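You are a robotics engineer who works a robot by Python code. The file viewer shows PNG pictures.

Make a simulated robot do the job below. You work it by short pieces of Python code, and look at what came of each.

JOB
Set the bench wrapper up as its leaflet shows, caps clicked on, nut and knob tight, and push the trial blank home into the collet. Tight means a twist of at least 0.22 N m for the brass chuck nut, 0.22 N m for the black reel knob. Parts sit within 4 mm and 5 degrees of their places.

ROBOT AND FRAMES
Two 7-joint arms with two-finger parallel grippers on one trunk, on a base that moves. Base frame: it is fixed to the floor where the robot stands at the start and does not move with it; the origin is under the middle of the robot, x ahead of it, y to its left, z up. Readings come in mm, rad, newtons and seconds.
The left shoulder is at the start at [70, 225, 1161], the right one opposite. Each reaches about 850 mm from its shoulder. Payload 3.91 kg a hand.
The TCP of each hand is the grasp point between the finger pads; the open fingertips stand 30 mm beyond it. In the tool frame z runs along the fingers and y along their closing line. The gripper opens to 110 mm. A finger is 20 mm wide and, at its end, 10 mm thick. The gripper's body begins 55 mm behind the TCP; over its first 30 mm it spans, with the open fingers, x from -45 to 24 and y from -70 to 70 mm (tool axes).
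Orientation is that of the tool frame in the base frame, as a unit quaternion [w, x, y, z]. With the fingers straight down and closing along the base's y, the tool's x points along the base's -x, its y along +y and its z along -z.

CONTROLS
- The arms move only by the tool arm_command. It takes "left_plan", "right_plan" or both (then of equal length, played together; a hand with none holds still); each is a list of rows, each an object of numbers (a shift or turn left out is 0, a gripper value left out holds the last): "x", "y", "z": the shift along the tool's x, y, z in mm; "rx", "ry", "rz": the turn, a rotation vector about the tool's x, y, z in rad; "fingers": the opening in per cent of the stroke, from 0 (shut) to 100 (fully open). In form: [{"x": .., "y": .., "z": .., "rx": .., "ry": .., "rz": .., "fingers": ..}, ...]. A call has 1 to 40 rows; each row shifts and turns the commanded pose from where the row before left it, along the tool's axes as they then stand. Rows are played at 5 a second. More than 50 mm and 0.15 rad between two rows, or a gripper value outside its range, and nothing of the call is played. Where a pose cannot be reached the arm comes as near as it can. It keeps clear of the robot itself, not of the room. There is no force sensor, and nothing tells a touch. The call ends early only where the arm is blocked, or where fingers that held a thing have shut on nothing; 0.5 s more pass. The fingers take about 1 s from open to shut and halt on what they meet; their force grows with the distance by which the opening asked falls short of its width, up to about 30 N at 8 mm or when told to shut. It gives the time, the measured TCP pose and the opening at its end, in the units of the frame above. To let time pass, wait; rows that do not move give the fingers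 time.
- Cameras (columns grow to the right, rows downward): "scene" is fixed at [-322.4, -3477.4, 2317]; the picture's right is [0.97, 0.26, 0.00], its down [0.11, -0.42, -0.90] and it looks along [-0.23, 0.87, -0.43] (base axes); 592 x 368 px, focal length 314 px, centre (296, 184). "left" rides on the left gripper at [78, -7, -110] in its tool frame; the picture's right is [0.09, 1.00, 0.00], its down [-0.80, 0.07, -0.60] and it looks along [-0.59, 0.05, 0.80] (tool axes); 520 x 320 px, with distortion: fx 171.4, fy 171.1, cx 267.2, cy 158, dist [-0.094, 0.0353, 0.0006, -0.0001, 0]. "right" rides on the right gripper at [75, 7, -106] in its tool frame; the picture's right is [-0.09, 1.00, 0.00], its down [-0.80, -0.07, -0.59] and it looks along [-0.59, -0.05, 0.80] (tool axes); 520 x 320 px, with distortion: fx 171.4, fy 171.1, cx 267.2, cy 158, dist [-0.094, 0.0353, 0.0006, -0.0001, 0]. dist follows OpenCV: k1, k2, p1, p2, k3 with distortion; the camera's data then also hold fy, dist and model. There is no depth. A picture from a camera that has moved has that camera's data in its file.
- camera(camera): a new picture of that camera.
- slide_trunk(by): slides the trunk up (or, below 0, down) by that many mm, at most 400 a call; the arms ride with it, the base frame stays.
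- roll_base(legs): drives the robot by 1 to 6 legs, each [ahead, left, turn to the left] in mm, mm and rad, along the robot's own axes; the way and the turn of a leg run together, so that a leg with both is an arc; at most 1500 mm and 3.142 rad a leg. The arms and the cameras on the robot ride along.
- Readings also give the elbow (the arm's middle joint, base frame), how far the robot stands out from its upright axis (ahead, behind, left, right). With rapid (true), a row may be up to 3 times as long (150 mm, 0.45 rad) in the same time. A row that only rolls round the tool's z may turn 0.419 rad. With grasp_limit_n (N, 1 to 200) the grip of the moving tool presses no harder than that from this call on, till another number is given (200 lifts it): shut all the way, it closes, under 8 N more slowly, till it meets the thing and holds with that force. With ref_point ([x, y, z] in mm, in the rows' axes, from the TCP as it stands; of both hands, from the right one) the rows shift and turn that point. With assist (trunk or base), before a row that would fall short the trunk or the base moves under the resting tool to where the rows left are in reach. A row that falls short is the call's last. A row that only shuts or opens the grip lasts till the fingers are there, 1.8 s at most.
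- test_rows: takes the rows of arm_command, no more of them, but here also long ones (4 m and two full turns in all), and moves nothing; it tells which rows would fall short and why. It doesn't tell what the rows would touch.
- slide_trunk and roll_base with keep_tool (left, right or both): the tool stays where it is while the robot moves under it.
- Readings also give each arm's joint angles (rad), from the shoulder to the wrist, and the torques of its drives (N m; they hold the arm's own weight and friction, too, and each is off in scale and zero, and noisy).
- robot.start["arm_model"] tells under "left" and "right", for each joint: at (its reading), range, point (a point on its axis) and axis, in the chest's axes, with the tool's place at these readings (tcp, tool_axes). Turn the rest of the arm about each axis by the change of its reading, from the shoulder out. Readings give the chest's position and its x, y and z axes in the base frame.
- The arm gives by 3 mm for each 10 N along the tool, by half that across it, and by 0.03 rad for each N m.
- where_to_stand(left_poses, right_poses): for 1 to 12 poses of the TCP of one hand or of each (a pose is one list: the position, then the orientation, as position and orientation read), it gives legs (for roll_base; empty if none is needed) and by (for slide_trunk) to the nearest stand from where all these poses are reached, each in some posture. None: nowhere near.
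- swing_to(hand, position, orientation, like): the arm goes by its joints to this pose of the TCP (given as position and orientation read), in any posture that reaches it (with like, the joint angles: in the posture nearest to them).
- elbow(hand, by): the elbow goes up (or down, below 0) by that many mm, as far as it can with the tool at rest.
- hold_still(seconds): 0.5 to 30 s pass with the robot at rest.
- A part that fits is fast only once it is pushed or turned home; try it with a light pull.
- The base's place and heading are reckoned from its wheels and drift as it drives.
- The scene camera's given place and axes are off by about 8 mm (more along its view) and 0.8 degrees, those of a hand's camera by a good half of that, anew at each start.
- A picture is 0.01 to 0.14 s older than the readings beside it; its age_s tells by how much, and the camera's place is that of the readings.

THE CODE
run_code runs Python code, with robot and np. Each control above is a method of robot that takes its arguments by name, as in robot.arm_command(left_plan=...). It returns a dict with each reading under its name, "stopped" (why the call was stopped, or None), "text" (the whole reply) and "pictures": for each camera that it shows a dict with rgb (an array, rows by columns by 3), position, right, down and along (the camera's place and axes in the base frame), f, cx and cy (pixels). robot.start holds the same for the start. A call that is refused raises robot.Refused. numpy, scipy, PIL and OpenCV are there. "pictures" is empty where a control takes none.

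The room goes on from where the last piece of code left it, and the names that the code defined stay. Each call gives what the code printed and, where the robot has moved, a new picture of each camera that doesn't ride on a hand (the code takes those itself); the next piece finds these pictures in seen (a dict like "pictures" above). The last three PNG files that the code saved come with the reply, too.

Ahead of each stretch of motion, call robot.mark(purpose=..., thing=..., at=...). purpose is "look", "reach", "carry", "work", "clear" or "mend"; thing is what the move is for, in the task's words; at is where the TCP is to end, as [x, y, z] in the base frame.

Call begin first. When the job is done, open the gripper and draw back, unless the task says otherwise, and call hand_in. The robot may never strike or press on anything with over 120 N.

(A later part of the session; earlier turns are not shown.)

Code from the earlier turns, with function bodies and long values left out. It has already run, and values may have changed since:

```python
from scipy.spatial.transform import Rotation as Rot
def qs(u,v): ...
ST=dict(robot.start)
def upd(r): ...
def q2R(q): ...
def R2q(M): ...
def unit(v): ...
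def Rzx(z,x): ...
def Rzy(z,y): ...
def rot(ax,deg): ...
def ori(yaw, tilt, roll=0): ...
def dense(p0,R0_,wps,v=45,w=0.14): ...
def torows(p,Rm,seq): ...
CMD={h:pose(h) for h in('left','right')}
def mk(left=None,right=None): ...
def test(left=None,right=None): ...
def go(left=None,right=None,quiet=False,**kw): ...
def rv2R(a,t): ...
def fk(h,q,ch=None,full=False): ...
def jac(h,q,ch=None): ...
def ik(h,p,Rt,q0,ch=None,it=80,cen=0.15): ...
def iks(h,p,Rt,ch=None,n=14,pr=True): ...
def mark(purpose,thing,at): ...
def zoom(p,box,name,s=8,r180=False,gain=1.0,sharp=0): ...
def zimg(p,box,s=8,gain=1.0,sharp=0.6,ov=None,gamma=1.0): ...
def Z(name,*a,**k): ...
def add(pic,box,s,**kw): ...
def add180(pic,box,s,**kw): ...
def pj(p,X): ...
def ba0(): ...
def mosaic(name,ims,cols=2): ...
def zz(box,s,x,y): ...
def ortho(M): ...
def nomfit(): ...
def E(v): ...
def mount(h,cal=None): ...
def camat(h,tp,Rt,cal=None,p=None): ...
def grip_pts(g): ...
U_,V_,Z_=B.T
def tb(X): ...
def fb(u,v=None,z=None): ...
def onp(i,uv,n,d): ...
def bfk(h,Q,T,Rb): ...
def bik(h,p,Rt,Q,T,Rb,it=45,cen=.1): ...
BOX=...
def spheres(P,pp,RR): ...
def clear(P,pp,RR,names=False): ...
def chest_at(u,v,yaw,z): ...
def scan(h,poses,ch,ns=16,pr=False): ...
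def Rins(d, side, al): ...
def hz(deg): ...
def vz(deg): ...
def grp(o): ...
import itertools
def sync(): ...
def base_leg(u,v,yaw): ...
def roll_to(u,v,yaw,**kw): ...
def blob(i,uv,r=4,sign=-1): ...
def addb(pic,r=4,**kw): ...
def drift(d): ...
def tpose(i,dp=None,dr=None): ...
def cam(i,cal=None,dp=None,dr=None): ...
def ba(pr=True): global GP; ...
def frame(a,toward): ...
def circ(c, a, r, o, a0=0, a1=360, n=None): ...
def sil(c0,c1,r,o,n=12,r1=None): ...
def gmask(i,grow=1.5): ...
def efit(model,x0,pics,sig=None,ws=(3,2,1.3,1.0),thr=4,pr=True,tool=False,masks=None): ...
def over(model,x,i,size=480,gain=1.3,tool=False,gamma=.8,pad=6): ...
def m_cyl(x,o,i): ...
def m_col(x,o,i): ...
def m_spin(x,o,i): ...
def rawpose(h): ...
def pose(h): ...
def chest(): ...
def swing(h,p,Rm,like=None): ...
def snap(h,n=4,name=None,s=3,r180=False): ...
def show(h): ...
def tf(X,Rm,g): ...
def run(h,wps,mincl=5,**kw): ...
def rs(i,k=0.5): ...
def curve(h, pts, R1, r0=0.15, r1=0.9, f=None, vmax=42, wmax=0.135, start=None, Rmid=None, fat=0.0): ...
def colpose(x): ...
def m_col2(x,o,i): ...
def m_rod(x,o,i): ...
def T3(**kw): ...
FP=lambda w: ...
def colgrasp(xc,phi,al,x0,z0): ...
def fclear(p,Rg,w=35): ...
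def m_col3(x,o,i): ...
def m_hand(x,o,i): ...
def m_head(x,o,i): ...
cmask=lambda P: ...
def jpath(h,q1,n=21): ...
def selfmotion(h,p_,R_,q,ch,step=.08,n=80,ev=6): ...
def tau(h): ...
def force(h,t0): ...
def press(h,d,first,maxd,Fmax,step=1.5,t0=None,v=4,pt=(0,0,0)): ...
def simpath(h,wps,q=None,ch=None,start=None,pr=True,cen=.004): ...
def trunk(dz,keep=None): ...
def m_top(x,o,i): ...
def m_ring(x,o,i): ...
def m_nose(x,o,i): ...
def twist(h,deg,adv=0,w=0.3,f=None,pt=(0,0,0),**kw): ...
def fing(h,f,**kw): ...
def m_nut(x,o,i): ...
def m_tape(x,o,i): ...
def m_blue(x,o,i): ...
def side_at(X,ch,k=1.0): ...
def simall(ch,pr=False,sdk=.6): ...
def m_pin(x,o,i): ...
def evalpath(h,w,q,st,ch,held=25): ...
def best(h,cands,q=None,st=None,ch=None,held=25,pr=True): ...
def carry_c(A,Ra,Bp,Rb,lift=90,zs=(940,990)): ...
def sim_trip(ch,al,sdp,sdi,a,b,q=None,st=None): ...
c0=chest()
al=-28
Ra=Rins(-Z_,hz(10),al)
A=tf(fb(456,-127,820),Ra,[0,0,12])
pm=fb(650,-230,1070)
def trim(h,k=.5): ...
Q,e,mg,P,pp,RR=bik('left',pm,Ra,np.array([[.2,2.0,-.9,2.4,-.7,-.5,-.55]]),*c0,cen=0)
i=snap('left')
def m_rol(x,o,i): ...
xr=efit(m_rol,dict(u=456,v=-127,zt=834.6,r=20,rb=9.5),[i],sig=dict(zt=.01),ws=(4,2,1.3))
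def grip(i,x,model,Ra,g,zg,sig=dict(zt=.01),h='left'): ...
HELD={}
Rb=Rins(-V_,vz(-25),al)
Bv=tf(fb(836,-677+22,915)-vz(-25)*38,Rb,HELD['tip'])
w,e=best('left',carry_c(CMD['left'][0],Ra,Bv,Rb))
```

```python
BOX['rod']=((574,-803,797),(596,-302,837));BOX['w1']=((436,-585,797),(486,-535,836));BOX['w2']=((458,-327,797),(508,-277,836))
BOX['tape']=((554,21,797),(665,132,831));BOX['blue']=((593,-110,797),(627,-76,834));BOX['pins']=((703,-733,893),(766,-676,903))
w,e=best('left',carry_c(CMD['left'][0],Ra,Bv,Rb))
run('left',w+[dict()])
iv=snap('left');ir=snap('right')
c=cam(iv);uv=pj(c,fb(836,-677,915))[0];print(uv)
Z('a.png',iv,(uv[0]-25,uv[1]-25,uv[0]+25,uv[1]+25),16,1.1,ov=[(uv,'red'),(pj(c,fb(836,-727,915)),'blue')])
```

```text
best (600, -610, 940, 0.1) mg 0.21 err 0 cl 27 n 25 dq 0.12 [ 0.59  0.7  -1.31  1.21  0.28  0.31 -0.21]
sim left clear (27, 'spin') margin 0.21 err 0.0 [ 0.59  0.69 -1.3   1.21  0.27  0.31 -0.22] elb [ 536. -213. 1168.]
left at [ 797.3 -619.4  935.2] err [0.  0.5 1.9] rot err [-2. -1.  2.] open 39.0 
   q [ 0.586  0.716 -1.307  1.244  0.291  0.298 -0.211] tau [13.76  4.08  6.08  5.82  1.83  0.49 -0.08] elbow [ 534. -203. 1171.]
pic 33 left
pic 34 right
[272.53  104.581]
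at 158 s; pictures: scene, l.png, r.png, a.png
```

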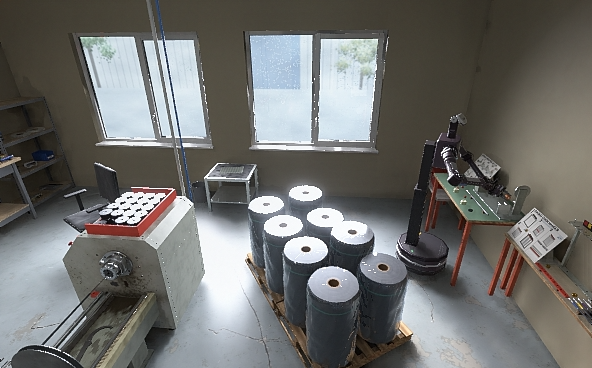

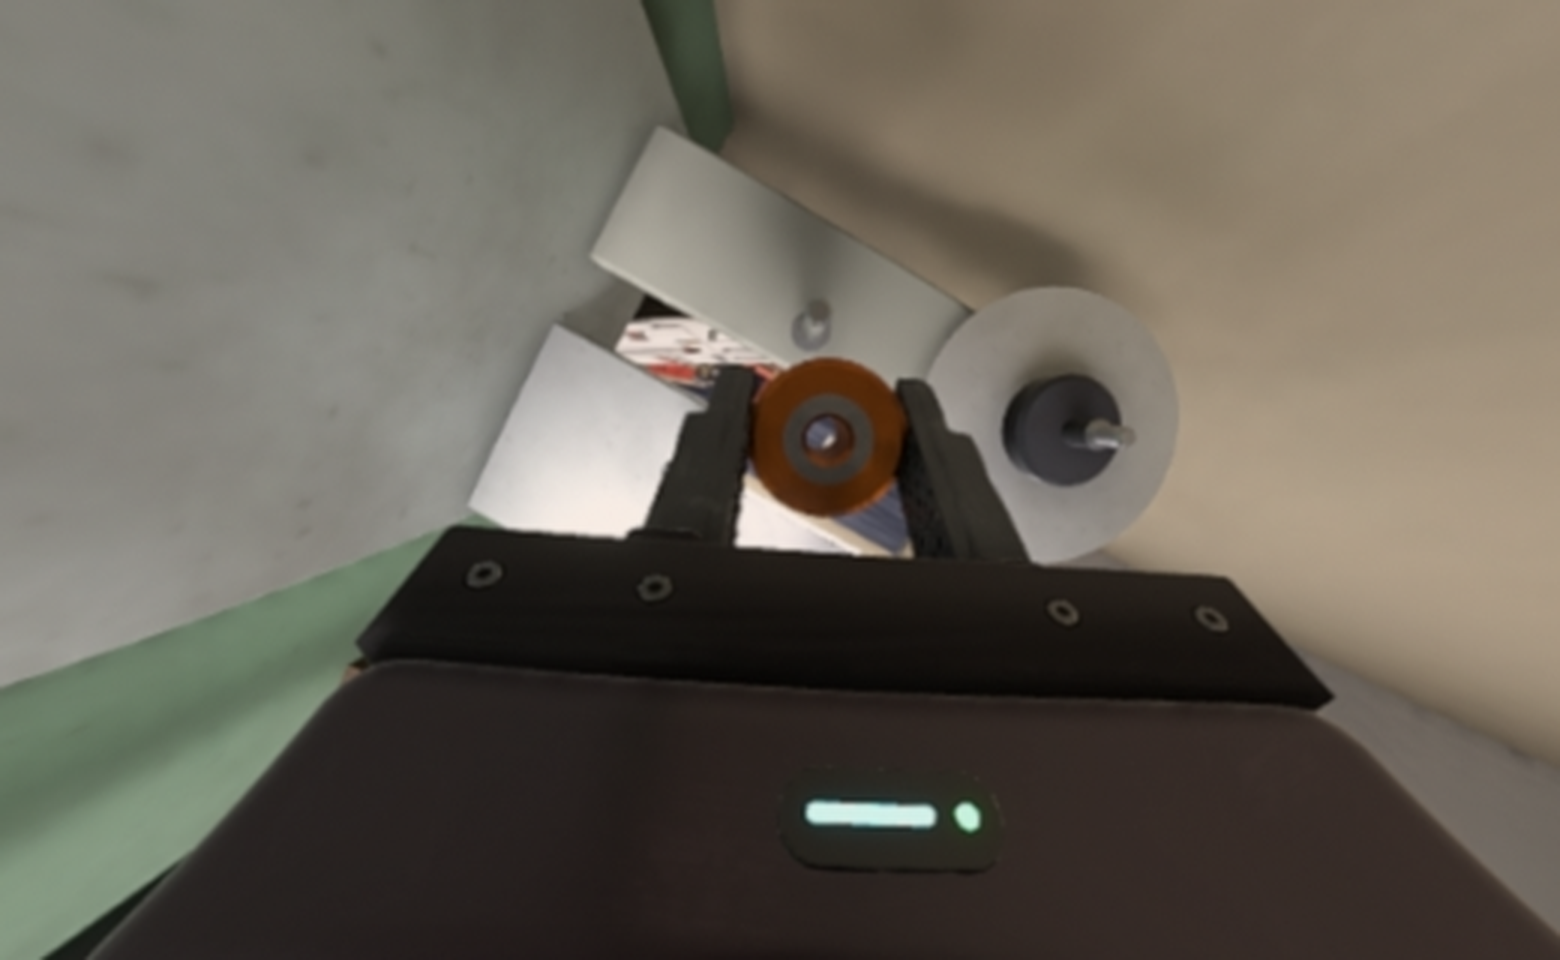

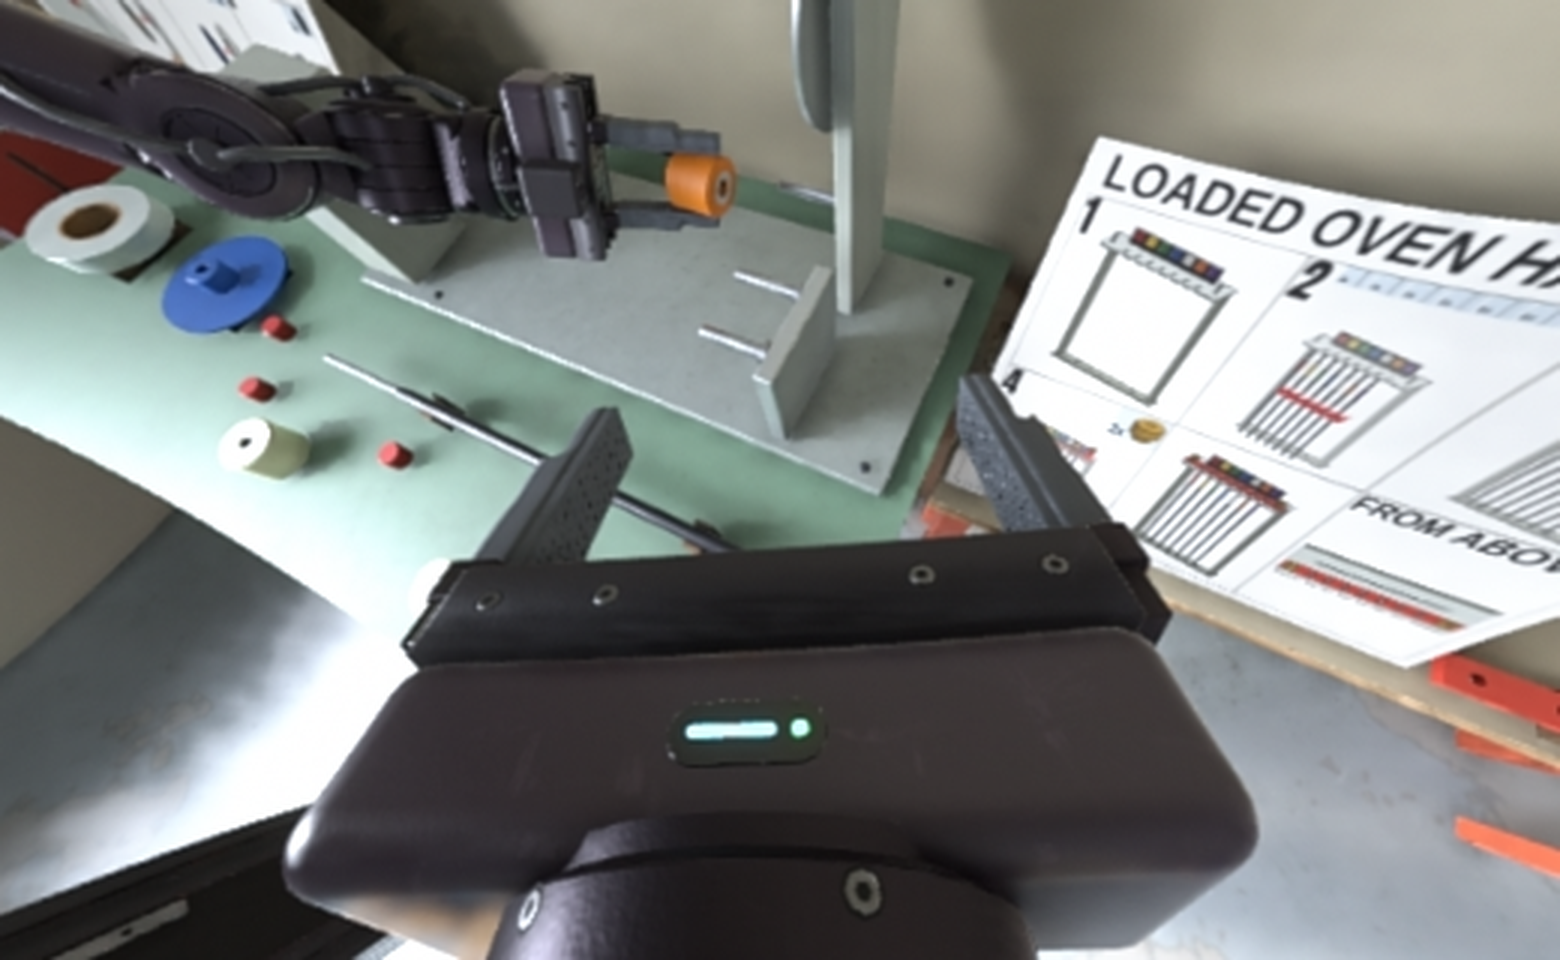

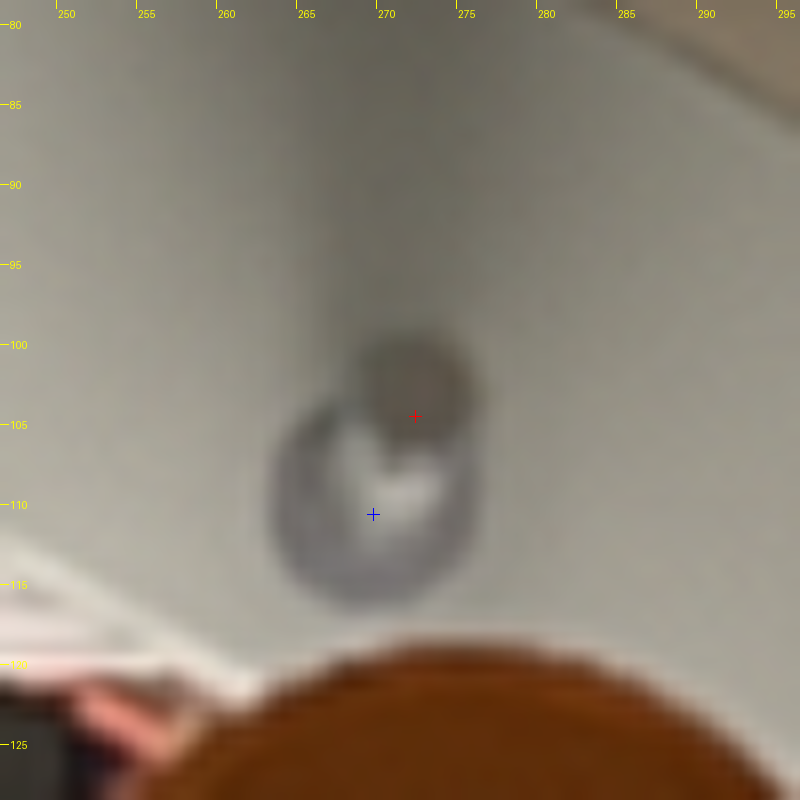

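```python
def m_pinax(x,o,i):
    return [circ(fb(x['u'],-679,x['z']),V_,x['r'],o,95,265),circ(fb(x['u'],-728,x['z']),V_,x['R'],o,-110,110)]
xp=efit(m_pinax,dict(u=837.3,z=914.3,r=4,R=9),[iv],ws=(1.5,1))
print(tb(onp(iv,(272.5,103),V_,-678)))
def inhand(i,model=None):
    # has the part moved in the fingers since the grip?
    def m(x,o,i): c=HELD['top']+np.array([x['a']*HELD['ax'][2],x['b'],-x['a']*HELD['ax'][0]])+HELD['ax']*x['c'];return [circ(c,HELD['ax'],HELD['x'].get('rb',HELD['x']['r']),o)]
    return efit(m,dict(a=0,b=0,c=0),[i],tool=True,ws=(2,1))
inhand(iv)
rs(iv,.6)
P3=fb(xp['u'],-677,xp['z'])
def slide_on(Pt,Rb,depth,gap=4,first=9,Fmax=3,extra=8,h='left',d=-V_,v=6):
    p1=tf(Pt-d*gap,Rb,HELD['tip'])
    run(h,[dict(p=p1-d*5,R=Rb,v=20),dict(p=p1,v=5)]);t0=tau(h);p_,R_=pose(h);print('tip off',tb(p_+R_@HELD['tip']-Pt))
    go(**{h:[dict(p=p1+d*(gap+first),v=3.3)]},quiet=True);F=force(h,t0);lag=(CMD[h][0]-pose(h)[0])@d;print('lag',lag)
    if lag>3 or fb(F)@d>6: raise RuntimeError('met resistance')
    return press(h,d,depth-first,depth-first+extra,Fmax,2,t0=t0,v=v,pt=HELD['tip']),t0
slide_on(P3,Rb,45)
i=snap('left',s=0);ir=snap('right',s=0);mosaic('a.png',[zimg(i,(220,90,330,190),7,1.2),zimg(ir,(200,20,310,120),7)])
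```

```text
u=836.95(0.14) z=914.25(0.08) r=4.50(0.13) R=8.85(0.10) | 33:n48,0.10
[ 837.564 -678.     914.142]
a=0.19(0.06) b=-0.17(0.07) c=-2.40(0.48) | 33:n45,0.09
sim left clear (15, 'spin') margin 0.93 err 0.0 [ 0.65  0.55 -1.3   0.96  0.25  0.41 -0.2 ] elb [ 547. -259. 1159.]
left at [ 832.2 -638.1  917.7] err [-0.5 -0.2  1.2] rot err [-2. -1.  2.] open 39.0 
   q [ 0.641  0.567 -1.293  0.988  0.251  0.401 -0.201] tau [15.25  3.17  5.36  5.54  1.76  0.56 -0.06] elbow [ 545. -248. 1159.]
tip off [-0.405  3.826  1.324]
   push (u,v,z) [ 1.1 -1.5  1.2] twist [ 0.03  0.05 -0.15]
lag 0.8016585531081493
s 36.0 lag 0.5 pt [ 837.9 -721.5  914.9] open 39.0   push (u,v,z) [ 1.9 -3.5 -1.5] twist [-0.1  -0.   -0.07]
pic 35 left
pic 36 right
at 163 s; pictures: scene, a.png
```

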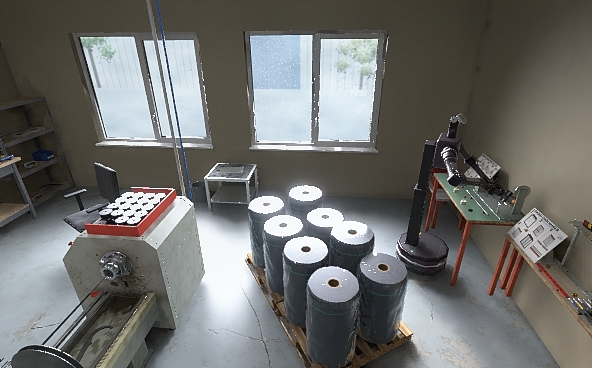

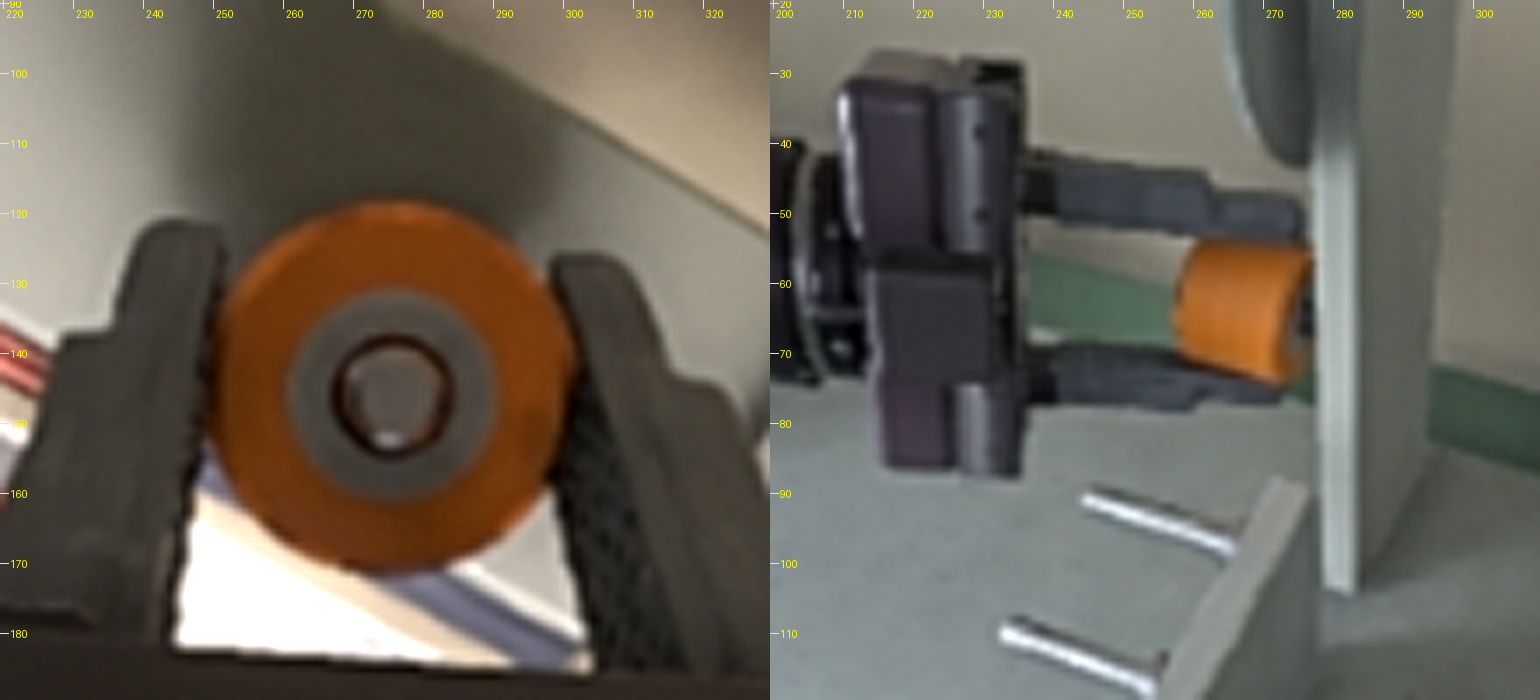

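```python
def press(h,d,first,maxd,lagmax=2.2,step=2,t0=None,v=4,pt=(0,0,0)):
    p0=CMD[h][0].copy();t0=tau(h) if t0 is None else t0;s=first
    while True:
        r=go(**{h:[dict(p=p0+d*s,v=v)]},quiet=True);p_,R_=pose(h);lag=(CMD[h][0]-p_)@d
        print('s %.1f lag %.1f pt'%(s,lag),tb(p_+R_@np.array(pt,float)).round(1),'open',ST[h+'_opening'],end='');F=force(h,t0)
        if r['stopped'] or lag>lagmax or s>=maxd: return lag
        s=min(maxd,s+step)
press('left',-V_,5,14,pt=HELD['tip'])
def m_hub(x,o,i):
    c=lambda v:fb(x['u'],v,x['z'])
    return [circ(c(x['vd']),V_,x['R'],o,*((100,260) if i==4 else (0,360))),circ(c(x['vh']),V_,x['r']-.7,o,100,260),circ(c(x['vd']),V_,x['r'],o,-80,80)]+sil(c(x['vd']),c(x['vh']-1),x['r'],o,5)
HUB=efit(m_hub,dict(u=849,z=1037,vd=-723,vh=-707,R=65,r=25),[4,33],ws=(4,2,1.3,1))
mosaic('a.png',[over(m_hub,HUB,k,800,gain=1.1) for k in(4,33)])
```

```text
s 5.0 lag 1.1 pt [ 837.6 -725.9  915.7] open 39.0   push (u,v,z) [ 1.6 -1.7 -1.5] twist [-0.17 -0.12 -0.09]
s 7.0 lag 1.3 pt [ 837.8 -727.7  914.8] open 39.0   push (u,v,z) [ 1.9 -3.1  0.2] twist [-0.13 -0.05 -0.19]
s 9.0 lag 1.7 pt [ 836.7 -729.3  916. ] open 39.0   push (u,v,z) [ 0.2 -3.1  1.3] twist [-0.15 -0.1  -0.1 ]
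s 11.0 lag 3.4 pt [ 836.8 -729.6  916. ] open 39.0   push (u,v,z) [ 3.5 -6.9  0. ] twist [-0.11  0.01 -0.25]
u=855.43(0.10) z=1033.09(0.10) vd=-724.68(0.20) vh=-707.60(0.25) R=64.41(0.13) r=24.26(0.09) | 4:n53,0.20 33:n73,0.11
at 166 s; pictures: scene, a.png
```

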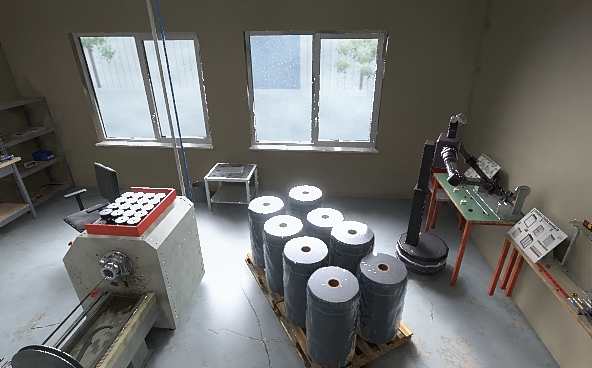

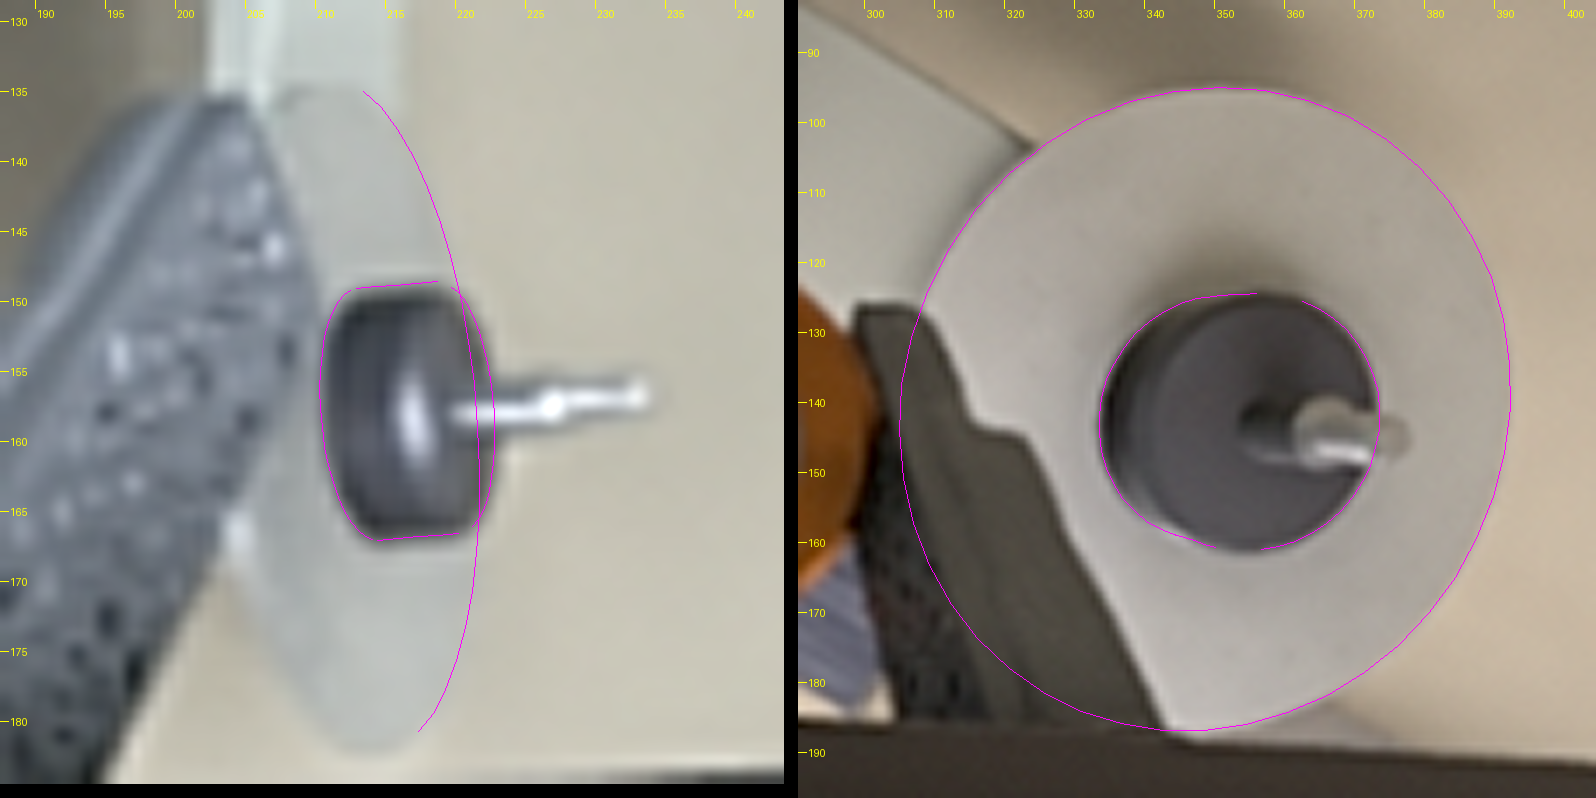

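```python
def back_c(Apre,Ra,f,back=70,zs=(950,990)):
    p0,R0_=CMD['left'];a=tb(Apre);o={}
    for um,zm,(r0,r1) in itertools.product((540,620),zs,((.15,.7),(.15,.95),(.35,.98))):
        o[um,zm,r0,r1]=curve('left',[p0-R0_[:,2]*back,fb(um,-570,zm),Apre+Z_*35,Apre],Ra,r0,r1,f=f,fat=.3)
    return o
def letgo(relief,f,d=V_,h='left'):
    go(**{h:[dict(p=CMD[h][0]+d*relief),dict(f=f)]},quiet=True)
Ra=Rins(-Z_,hz(0),al);A=tf(fb(483,-302,823),Ra,[0,0,12])
mark('clear','orange roller',CMD['left'][0]-CMD['left'][1][:,2]*50)
letgo(2.5,56)
w,e=best('left',back_c(A+Z_*45,Ra,68))
if e['cl']>8 and e['err']<5:
    mark('reach','white roller',A);run('left',w+[dict()])
    i=snap('left');ir=snap('right',s=0);Z('b.png',ir,(200,20,310,130),7)
    xr=efit(m_rol,dict(u=483,v=-302,zt=834.6,r=25,rb=10.8),[i],sig=dict(zt=.01),ws=(4,2,1.3));over(m_rol,xr,i,600,gain=1).save('a.png')
```

```text
best (620, 950, 0.35, 0.98) mg 0.17 err 0 cl 38 n 20 dq 0.30 [ 0.12  1.31 -1.77  2.21  0.93 -0.92 -1.85]
sim left clear (37, 'spin') margin 0.16 err 0.0 [ 0.1   1.31 -1.76  2.21  0.93 -0.92 -1.86] elb [ 460.  -63. 1271.]
left at [ 479.1 -300.3  876.7] err [ 1.8  1.7 -1.9] rot err [-4. -8.  3.] open 68.1 
   q [ 0.099  1.314 -1.759  2.201  0.937 -0.901 -1.848] tau [ 1.99  7.71  0.    6.64  0.69  0.04 -0.04] elbow [ 453.  -57. 1274.]
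pic 37 left
pic 38 right
u=482.81(0.05) v=-301.94(0.05) zt=834.60(0.01) r=24.81(0.06) rb=10.68(0.04) | 37:n81,0.10
at 173 s; pictures: scene, l.png, b.png, a.png
```

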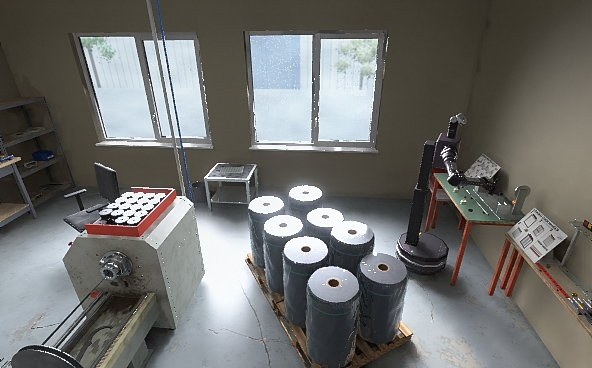

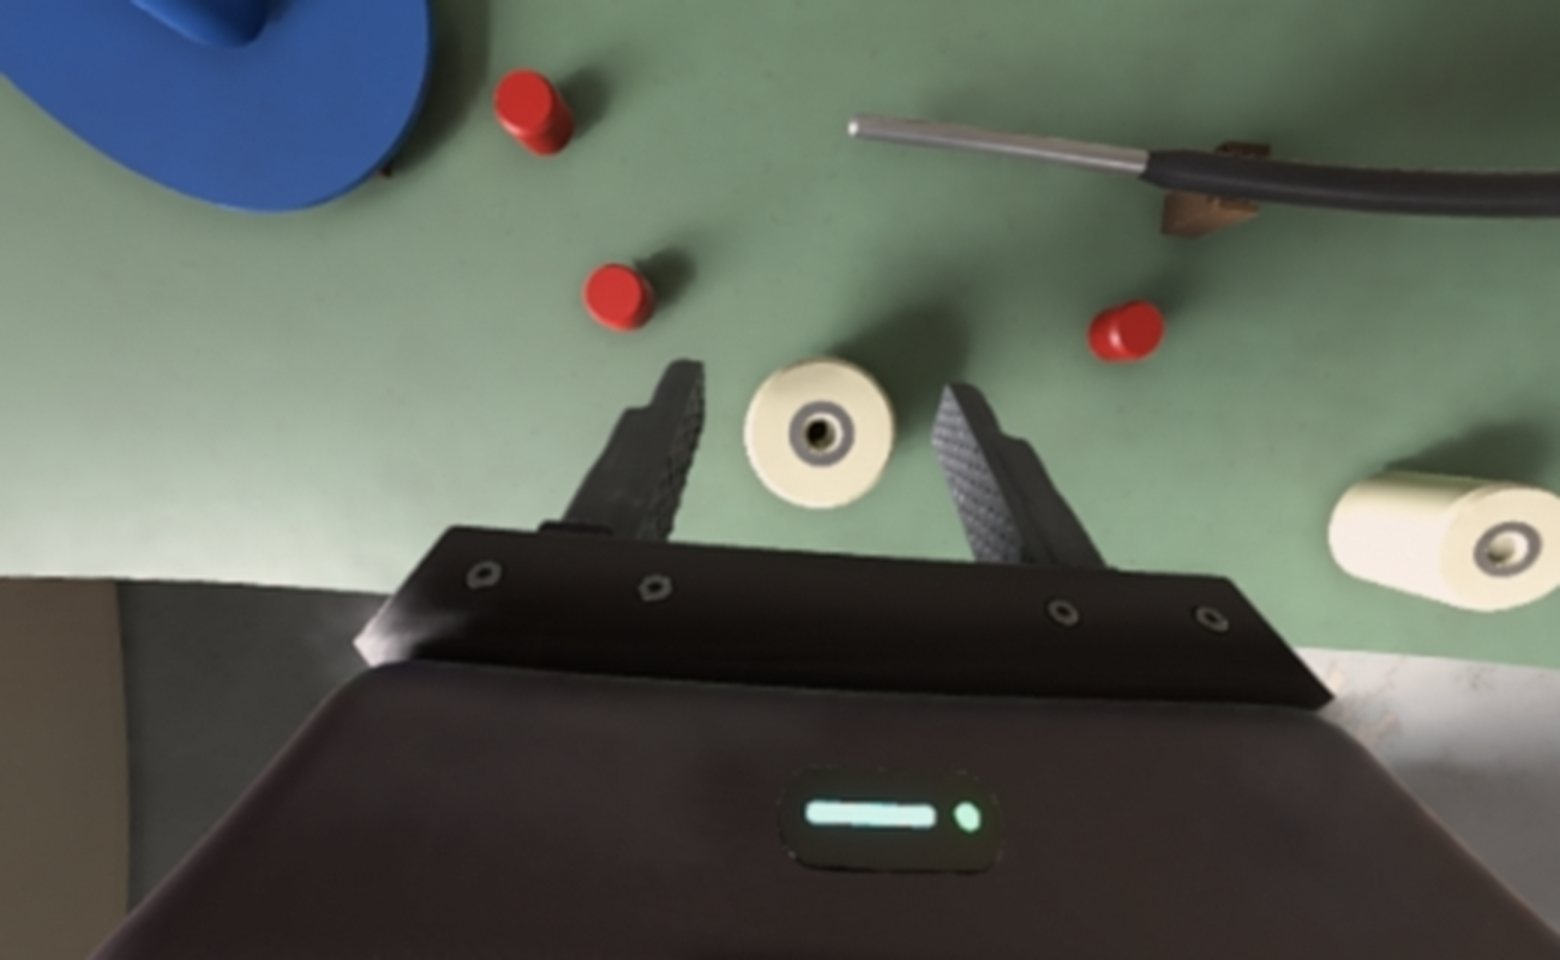

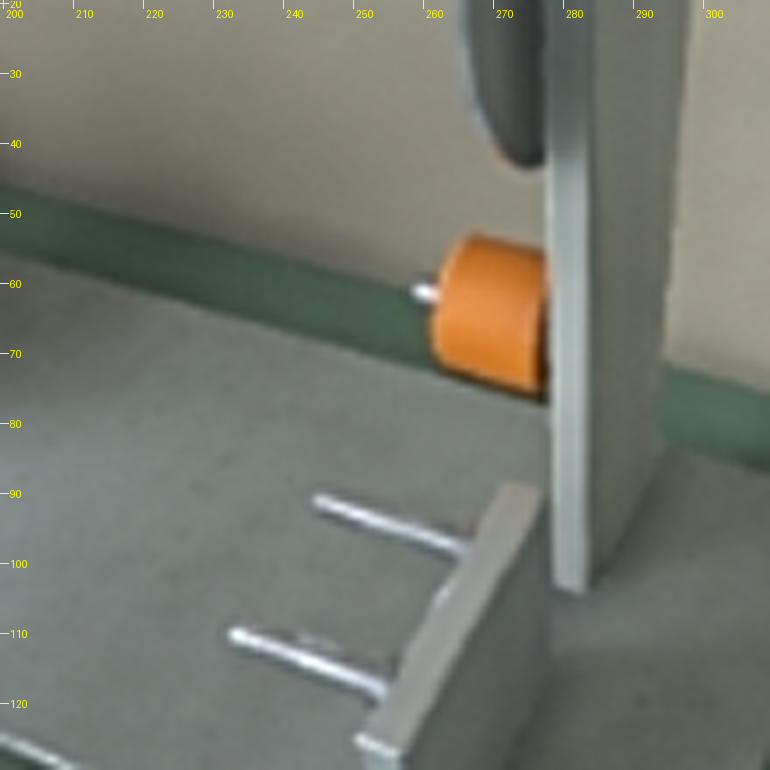

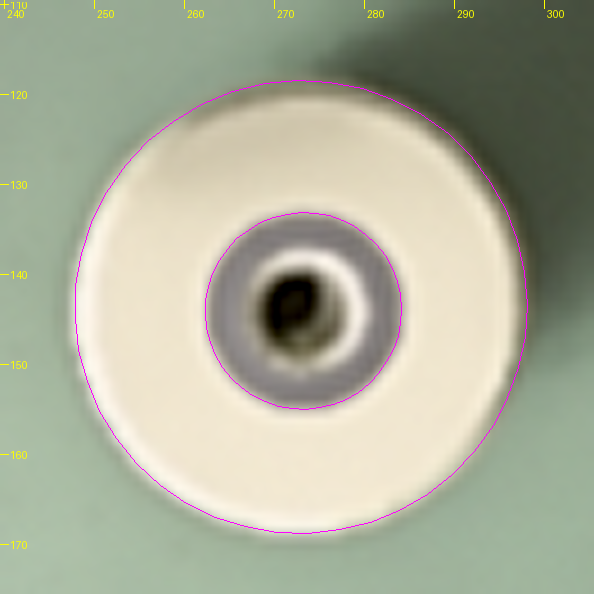

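```python
BOX.pop('w2')
ig=grip(i,xr,m_rol,Ra,[0,0,12],823);HELD['tip']=HELD['top']+HELD['ax']*36
Rb=Rins(-V_,vz(-20),al);Bv=tf(fb(761,-677+22,898)-vz(-20)*46,Rb,HELD['tip'])
mark('carry','white roller',tf(fb(761,-729,898),Rb,HELD['tip']))
w,e=best('left',carry_c(CMD['left'][0],Ra,Bv,Rb))
assert e['cl']>8 and e['err']<5
run('left',w+[dict()])
iv=snap('left');inhand(iv)
xp=efit(m_pinax,dict(u=761,z=898,r=4.4,R=8.9),[iv],ws=(2.5,1.5,1),sig=dict(r=.1,R=.1));over(m_pinax,xp,iv,700,pad=10,gain=1).save('a.png')
```

```text
sim left clear (66, 'table') margin 0.36 err 0.0 [ 0.1   1.21 -1.74  2.05  0.83 -0.9  -1.75] elb [ 456.  -72. 1243.]
left at [ 478.  -301.8  835.5] err [0.8 0.1 1.9] rot err [ 4. -2. -4.] open 49.4 
   q [ 0.141  1.215 -1.789  2.051  0.857 -0.895 -1.751] tau [ 1.73  7.22 -0.23  6.51  0.84  0.09 -0.08] elbow [ 458.  -69. 1245.]
pic 39 left
u=482.60(0.03) v=-301.84(0.04) zt=834.60(0.01) r=25.05(0.05) rb=10.91(0.03) | 39:n70,0.10
axis [-0.472  0.005  0.882] top [ 3.592 -0.157  2.909]
best (660, -610, 940, 0.1) mg 0.20 err 0 cl 41 n 22 dq 0.18 [ 0.49  0.74 -1.44  1.38  0.52  0.22 -0.33]
sim left clear (41, 'rod') margin 0.20 err 0.0 [ 0.48  0.73 -1.43  1.38  0.51  0.22 -0.34] elb [ 515. -194. 1159.]
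left at [ 711.4 -619.   917.5] err [-2.2 -0.9  2.3] rot err [ 5. -1. -4.] open 49.4 
   q [ 0.485  0.756 -1.443  1.412  0.522  0.209 -0.344] tau [11.87  3.15  5.51  6.13  1.72  0.78 -0.04] elbow [ 516. -186. 1163.]
pic 40 left
a=0.20(0.15) b=-0.11(0.18) c=-1.14(1.05) | 40:n37,0.10
u=760.44(0.16) z=896.77(0.09) r=4.27(0.14) R=8.65(0.12) | 40:n48,0.18
at 180 s; pictures: scene, g.png, l.png, a.png
```

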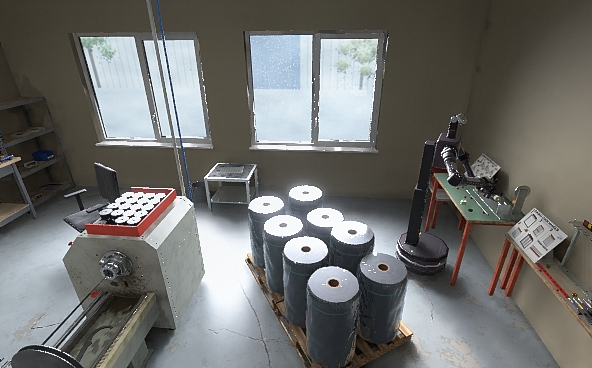

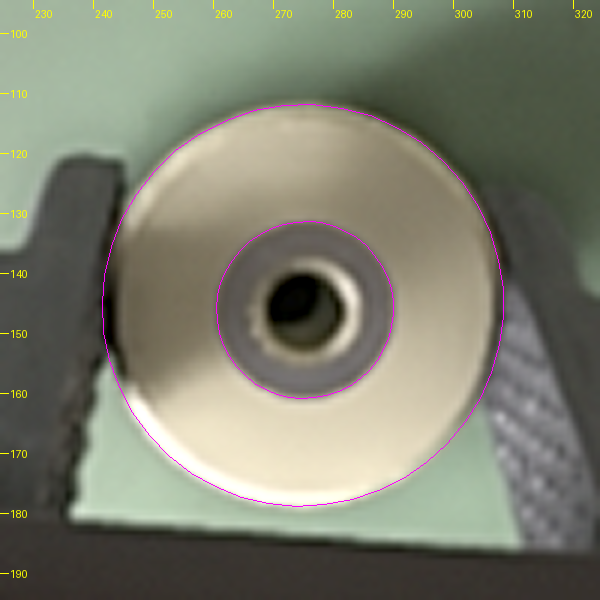

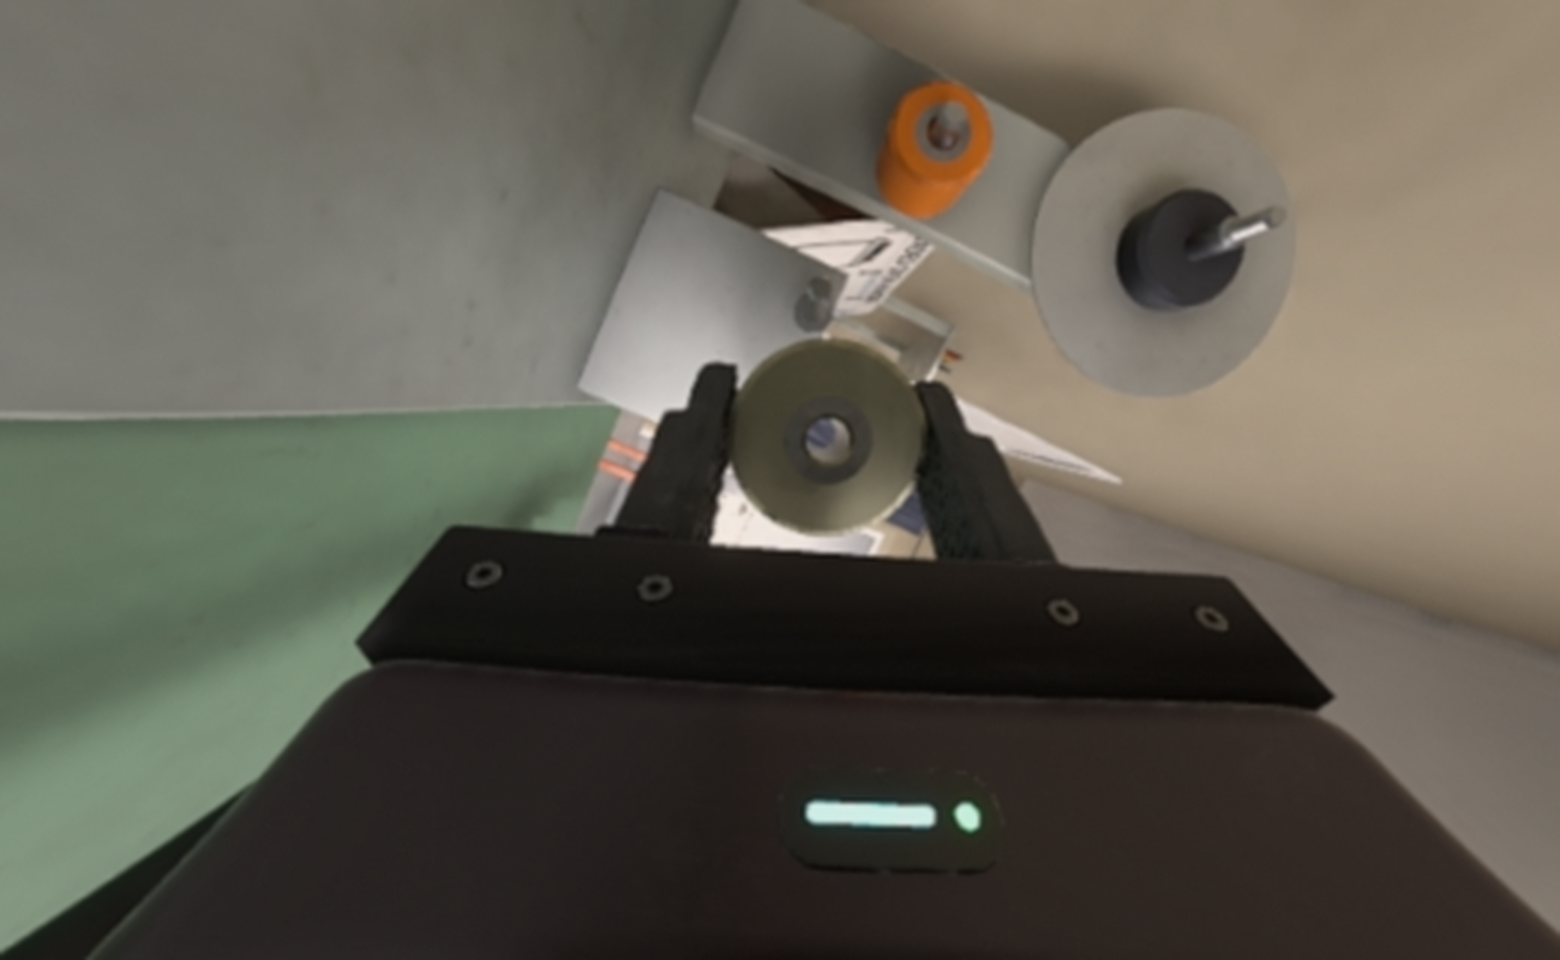

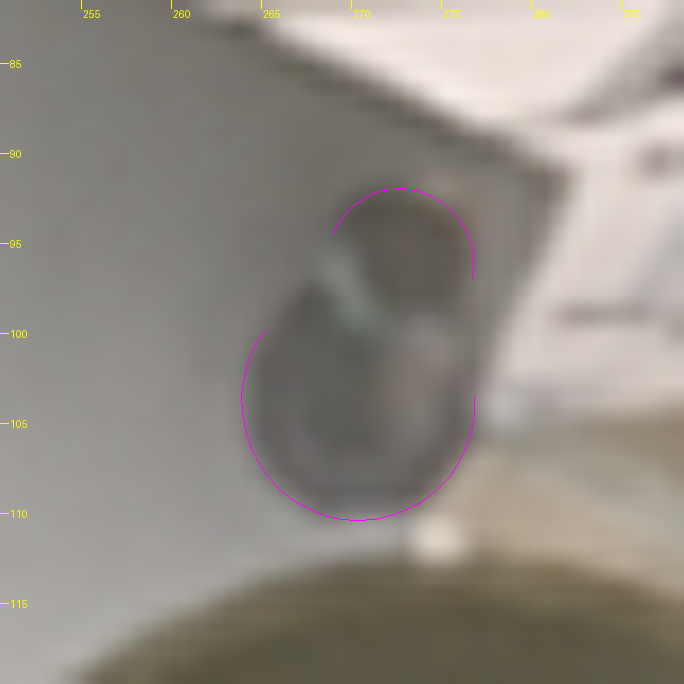

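```python
def slide_on(Pt,Rb,depth,gap=4,first=9,extra=8,h='left',d=-V_,v=7,lagmax=2.2):
    p1=tf(Pt-d*gap,Rb,HELD['tip'])
    run(h,[dict(p=p1-d*5,R=Rb,v=20),dict(p=p1,v=5)]);t0=tau(h)
    k=snap(h,1,s=0);p_,R_=tpose(k);e=p_+R_@HELD['tip']-Pt;print('tip off',tb(e));e=e-d*(e@d);CMD[h]=(CMD[h][0]+.7*e,CMD[h][1])
    go(**{h:[dict(p=p1+d*1.5),dict(p=p1+d*(gap+first),v=3.3)]},quiet=True);F=force(h,t0);lag=(CMD[h][0]-pose(h)[0])@d;print('lag',lag)
    if lag>3.5 or fb(F)@d>7: raise RuntimeError('met resistance')
    return press(h,d,depth-first,depth-first+extra,lagmax,2,t0=t0,v=v,pt=HELD['tip']),t0
rs(iv,.4)
P2=fb(xp['u'],-677,xp['z'])
slide_on(P2,Rb,53)
i=snap('left',s=0);ir=snap('right',s=0);mosaic('a.png',[zimg(i,(220,90,330,190),7,1.2),zimg(ir,(190,40,300,140),7)])
```

```text
sim left clear (34, 'plate') margin 0.97 err 0.0 [ 0.54  0.61 -1.41  1.15  0.46  0.31 -0.28] elb [ 525. -233. 1148.]
left at [ 754.5 -636.   898.1] err [-1.7  0.1 -0.2] rot err [ 5. -1. -4.] open 49.4 
   q [ 0.536  0.625 -1.405  1.176  0.464  0.3   -0.295] tau [13.05  2.84  5.33  5.89  1.9   0.73 -0.05] elbow [ 524. -222. 1151.]
pic 41 left
tip off [-1.511  4.136 -0.04 ]
   push (u,v,z) [-1.2 -0.9 -1.1] twist [ 0.   -0.04 -0.01]
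lag -0.5405064681281899
s 44.0 lag -0.2 pt [ 761.  -730.2  897.7] open 49.4   push (u,v,z) [-0.  -6.9 -4.3] twist [-0.01 -0.05 -0.05]
s 46.0 lag 0.4 pt [ 761.6 -731.6  897.6] open 49.4   push (u,v,z) [ 0.3 -8.7 -5.2] twist [-0.14 -0.09 -0.02]
s 48.0 lag 2.4 pt [ 761.6 -731.6  897.6] open 49.4   push (u,v,z) [  1.4 -11.9  -5.9] twist [-0.07 -0.07 -0.06]
pic 42 left
pic 43 right
at 186 s; pictures: scene, a.png
```

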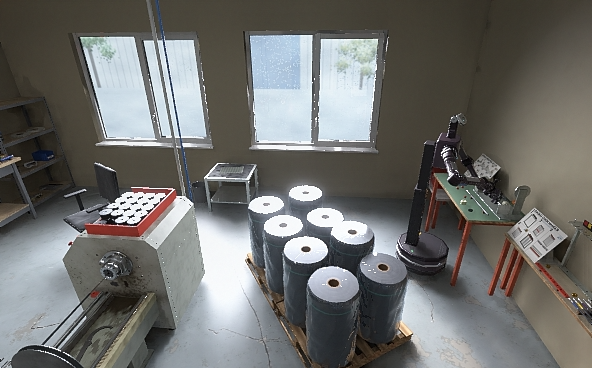

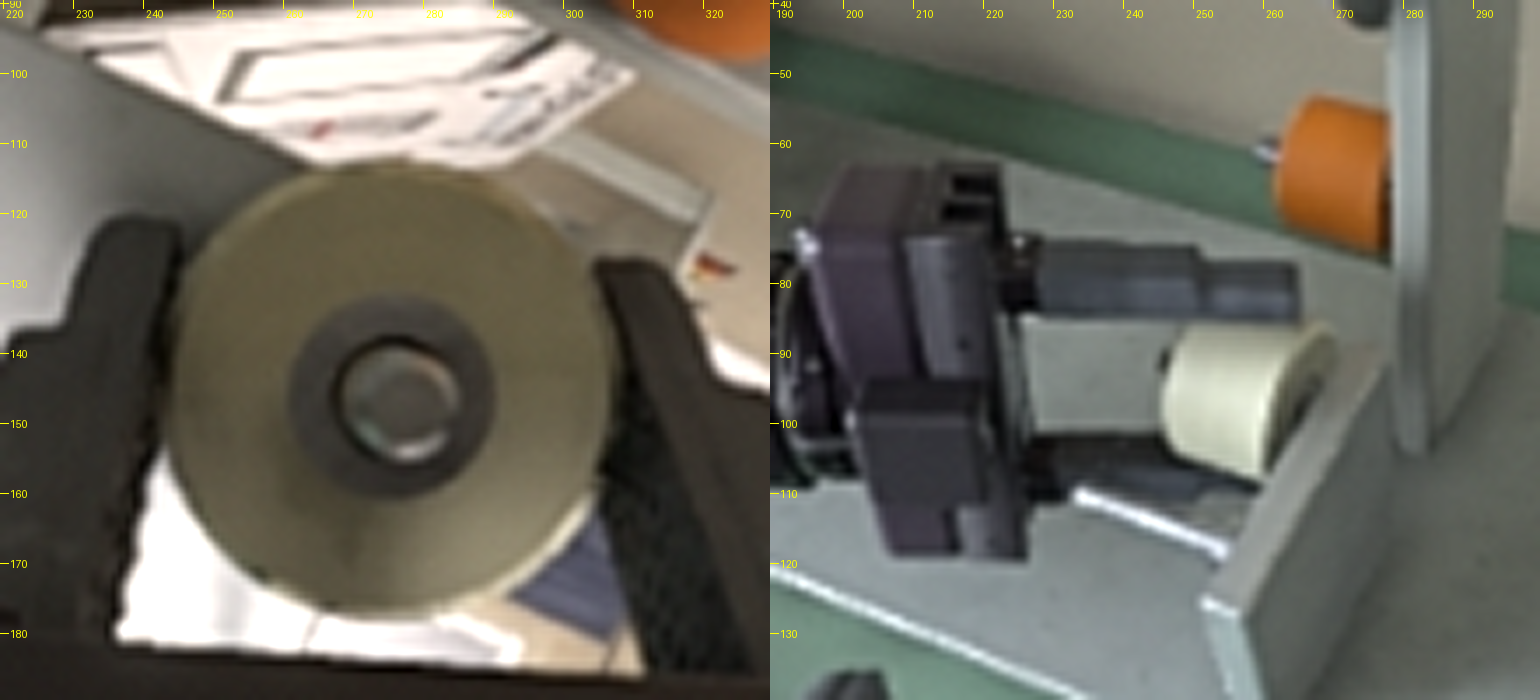

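```python
BOX['rol2']=((735,-731,872),(786,-693,923));BOX.pop('w1')
Ra=Rins(-Z_,hz(-40),al);A=tf(fb(461,-560,823),Ra,[0,0,12])
mark('clear','white roller',CMD['left'][0]-CMD['left'][1][:,2]*50)
letgo(3.5,68)
def back_c(Apre,Ra,f,back=70,zs=(930,960,990),ums=(540,620),vm=-570):
    p0,R0_=CMD['left'];a=tb(Apre);o={}
    for um,zm,(r0,r1) in itertools.product(ums,zs,((.2,.7),(.2,.95),(.35,.98))):
        o[um,zm,r0,r1]=curve('left',[p0+unit(V_-R0_[:,2])*back,fb(um,vm,zm),Apre+Z_*30,Apre],Ra,r0,r1,f=f,fat=.3)
    return o
w,e=best('left',back_c(A+Z_*45,Ra,68,back=95))
assert e['cl']>8 and e['err']<5
mark('reach','white roller',A);run('left',w+[dict()])
i=snap('left',s=0)
xr=efit(m_rol,dict(u=461,v=-560,zt=834.6,r=25,rb=10.8),[i],sig=dict(zt=.01),ws=(4,2,1.3))
assert abs(xr['r']-25)<.6 and abs(xr['rb']-10.8)<.5
ig=grip(i,xr,m_rol,Ra,[0,0,12],823);HELD['tip']=HELD['top']+HELD['ax']*36
Bv=tf(fb(708,-677+22,897)-vz(-20)*46,Rb,HELD['tip'])
p0=CMD['left'][0]
w,e=best('left',{(um,zm,r0):curve('left',[p0+Z_*90,fb(um,-580,zm),Bv],Rb,r0,.95,vmax=38,wmax=.12) for um in(540,600) for zm in(930,960) for r0 in(.12,.3)})
```

```text
best (620, 930, 0.2, 0.95) mg 0.35 err 0 cl 32 n 18 dq 0.16 [ 0.84  0.7  -2.08  2.09  0.07 -1.19 -1.51]
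sim left clear (32, 'pins') margin 0.35 err 0.0 [ 0.84  0.7  -2.07  2.09  0.07 -1.19 -1.51] elb [ 569. -227. 1198.]
left at [ 457.3 -556.6  877.6] err [ 0.7 -0.2 -1. ] rot err [-1. -5. -1.] open 68.7 
   q [ 0.867  0.682 -2.115  2.087  0.086 -1.197 -1.492] tau [ 8.9   0.97  3.2   7.47  0.73  0.01 -0.02] elbow [ 576. -222. 1199.]
pic 44 left
u=461.77(0.05) v=-562.40(0.05) zt=834.60(0.01) r=25.00(0.07) rb=10.75(0.04) | 44:n72,0.06
sim left clear (66, 'table') margin 0.42 err 0.0 [ 0.83  0.61 -2.14  1.93  0.13 -1.12 -1.48] elb [ 567. -248. 1186.]
left at [ 457.1 -558.1  833.6] err [-0.4  0.7  0. ] rot err [-2.  0.  3.] open 49.3 
   q [ 0.852  0.607 -2.18   1.943  0.152 -1.117 -1.475] tau [ 8.91  0.95  2.5   6.91  0.62 -0.13 -0.1 ] elbow [ 568. -245. 1189.]
pic 45 left
u=461.45(0.03) v=-561.49(0.03) zt=834.60(0.01) r=24.83(0.04) rb=10.79(0.03) | 45:n74,0.10
axis [-0.47   0.001  0.883] top [ 5.306 -0.224  2.143]
best (540, 930, 0.12) mg 0.31 err 0 cl 26 n 19 dq 0.11 [ 0.56  0.76 -1.7   1.49  0.72  0.1  -0.32]
at 195 s; pictures: scene, g.png
```

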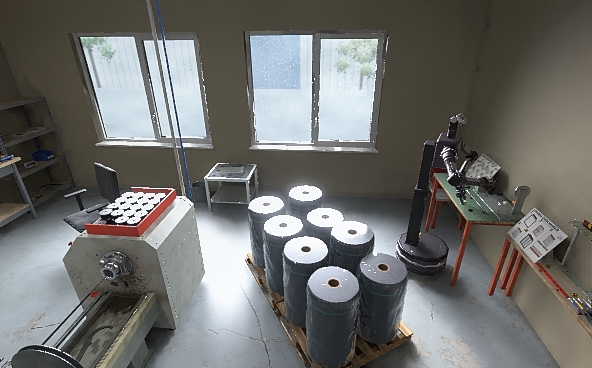

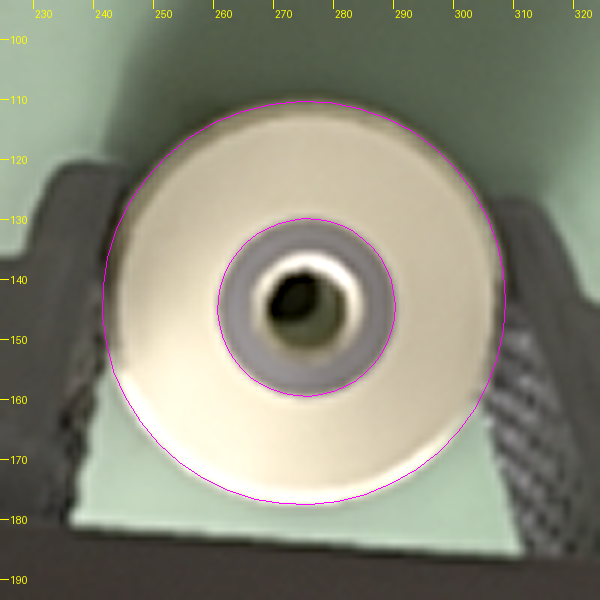

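```python
mark('carry','white roller',tf(fb(708,-730,897),Rb,HELD['tip']))
run('left',w+[dict()])
iv=snap('left');inhand(iv)
xp=efit(m_pinax,dict(u=708,z=897,r=4.4,R=8.9),[iv],ws=(2.5,1.5,1),sig=dict(r=.1,R=.1));over(m_pinax,xp,iv,700,pad=10,gain=1).save('a.png')
```

```text
sim left clear (26, 'rod') margin 0.31 err 0.0 [ 0.54  0.76 -1.67  1.5   0.7   0.11 -0.33] elb [ 523. -192. 1168.]
left at [ 659.3 -618.6  914.2] err [-0.2  1.  -0.6] rot err [-1.  2. -4.] open 49.3 
   q [ 0.562  0.766 -1.709  1.499  0.733  0.106 -0.319] tau [10.59  3.35  4.46  6.46  1.85  0.6  -0.09] elbow [ 525. -186. 1174.]
pic 46 left
a=0.06(0.12) b=-0.06(0.13) c=-0.77(0.77) | 46:n42,0.09
u=707.52(0.15) z=897.01(0.08) r=3.98(0.13) R=8.81(0.09) | 46:n46,0.14
at 200 s; pictures: scene, l.png, a.png
```

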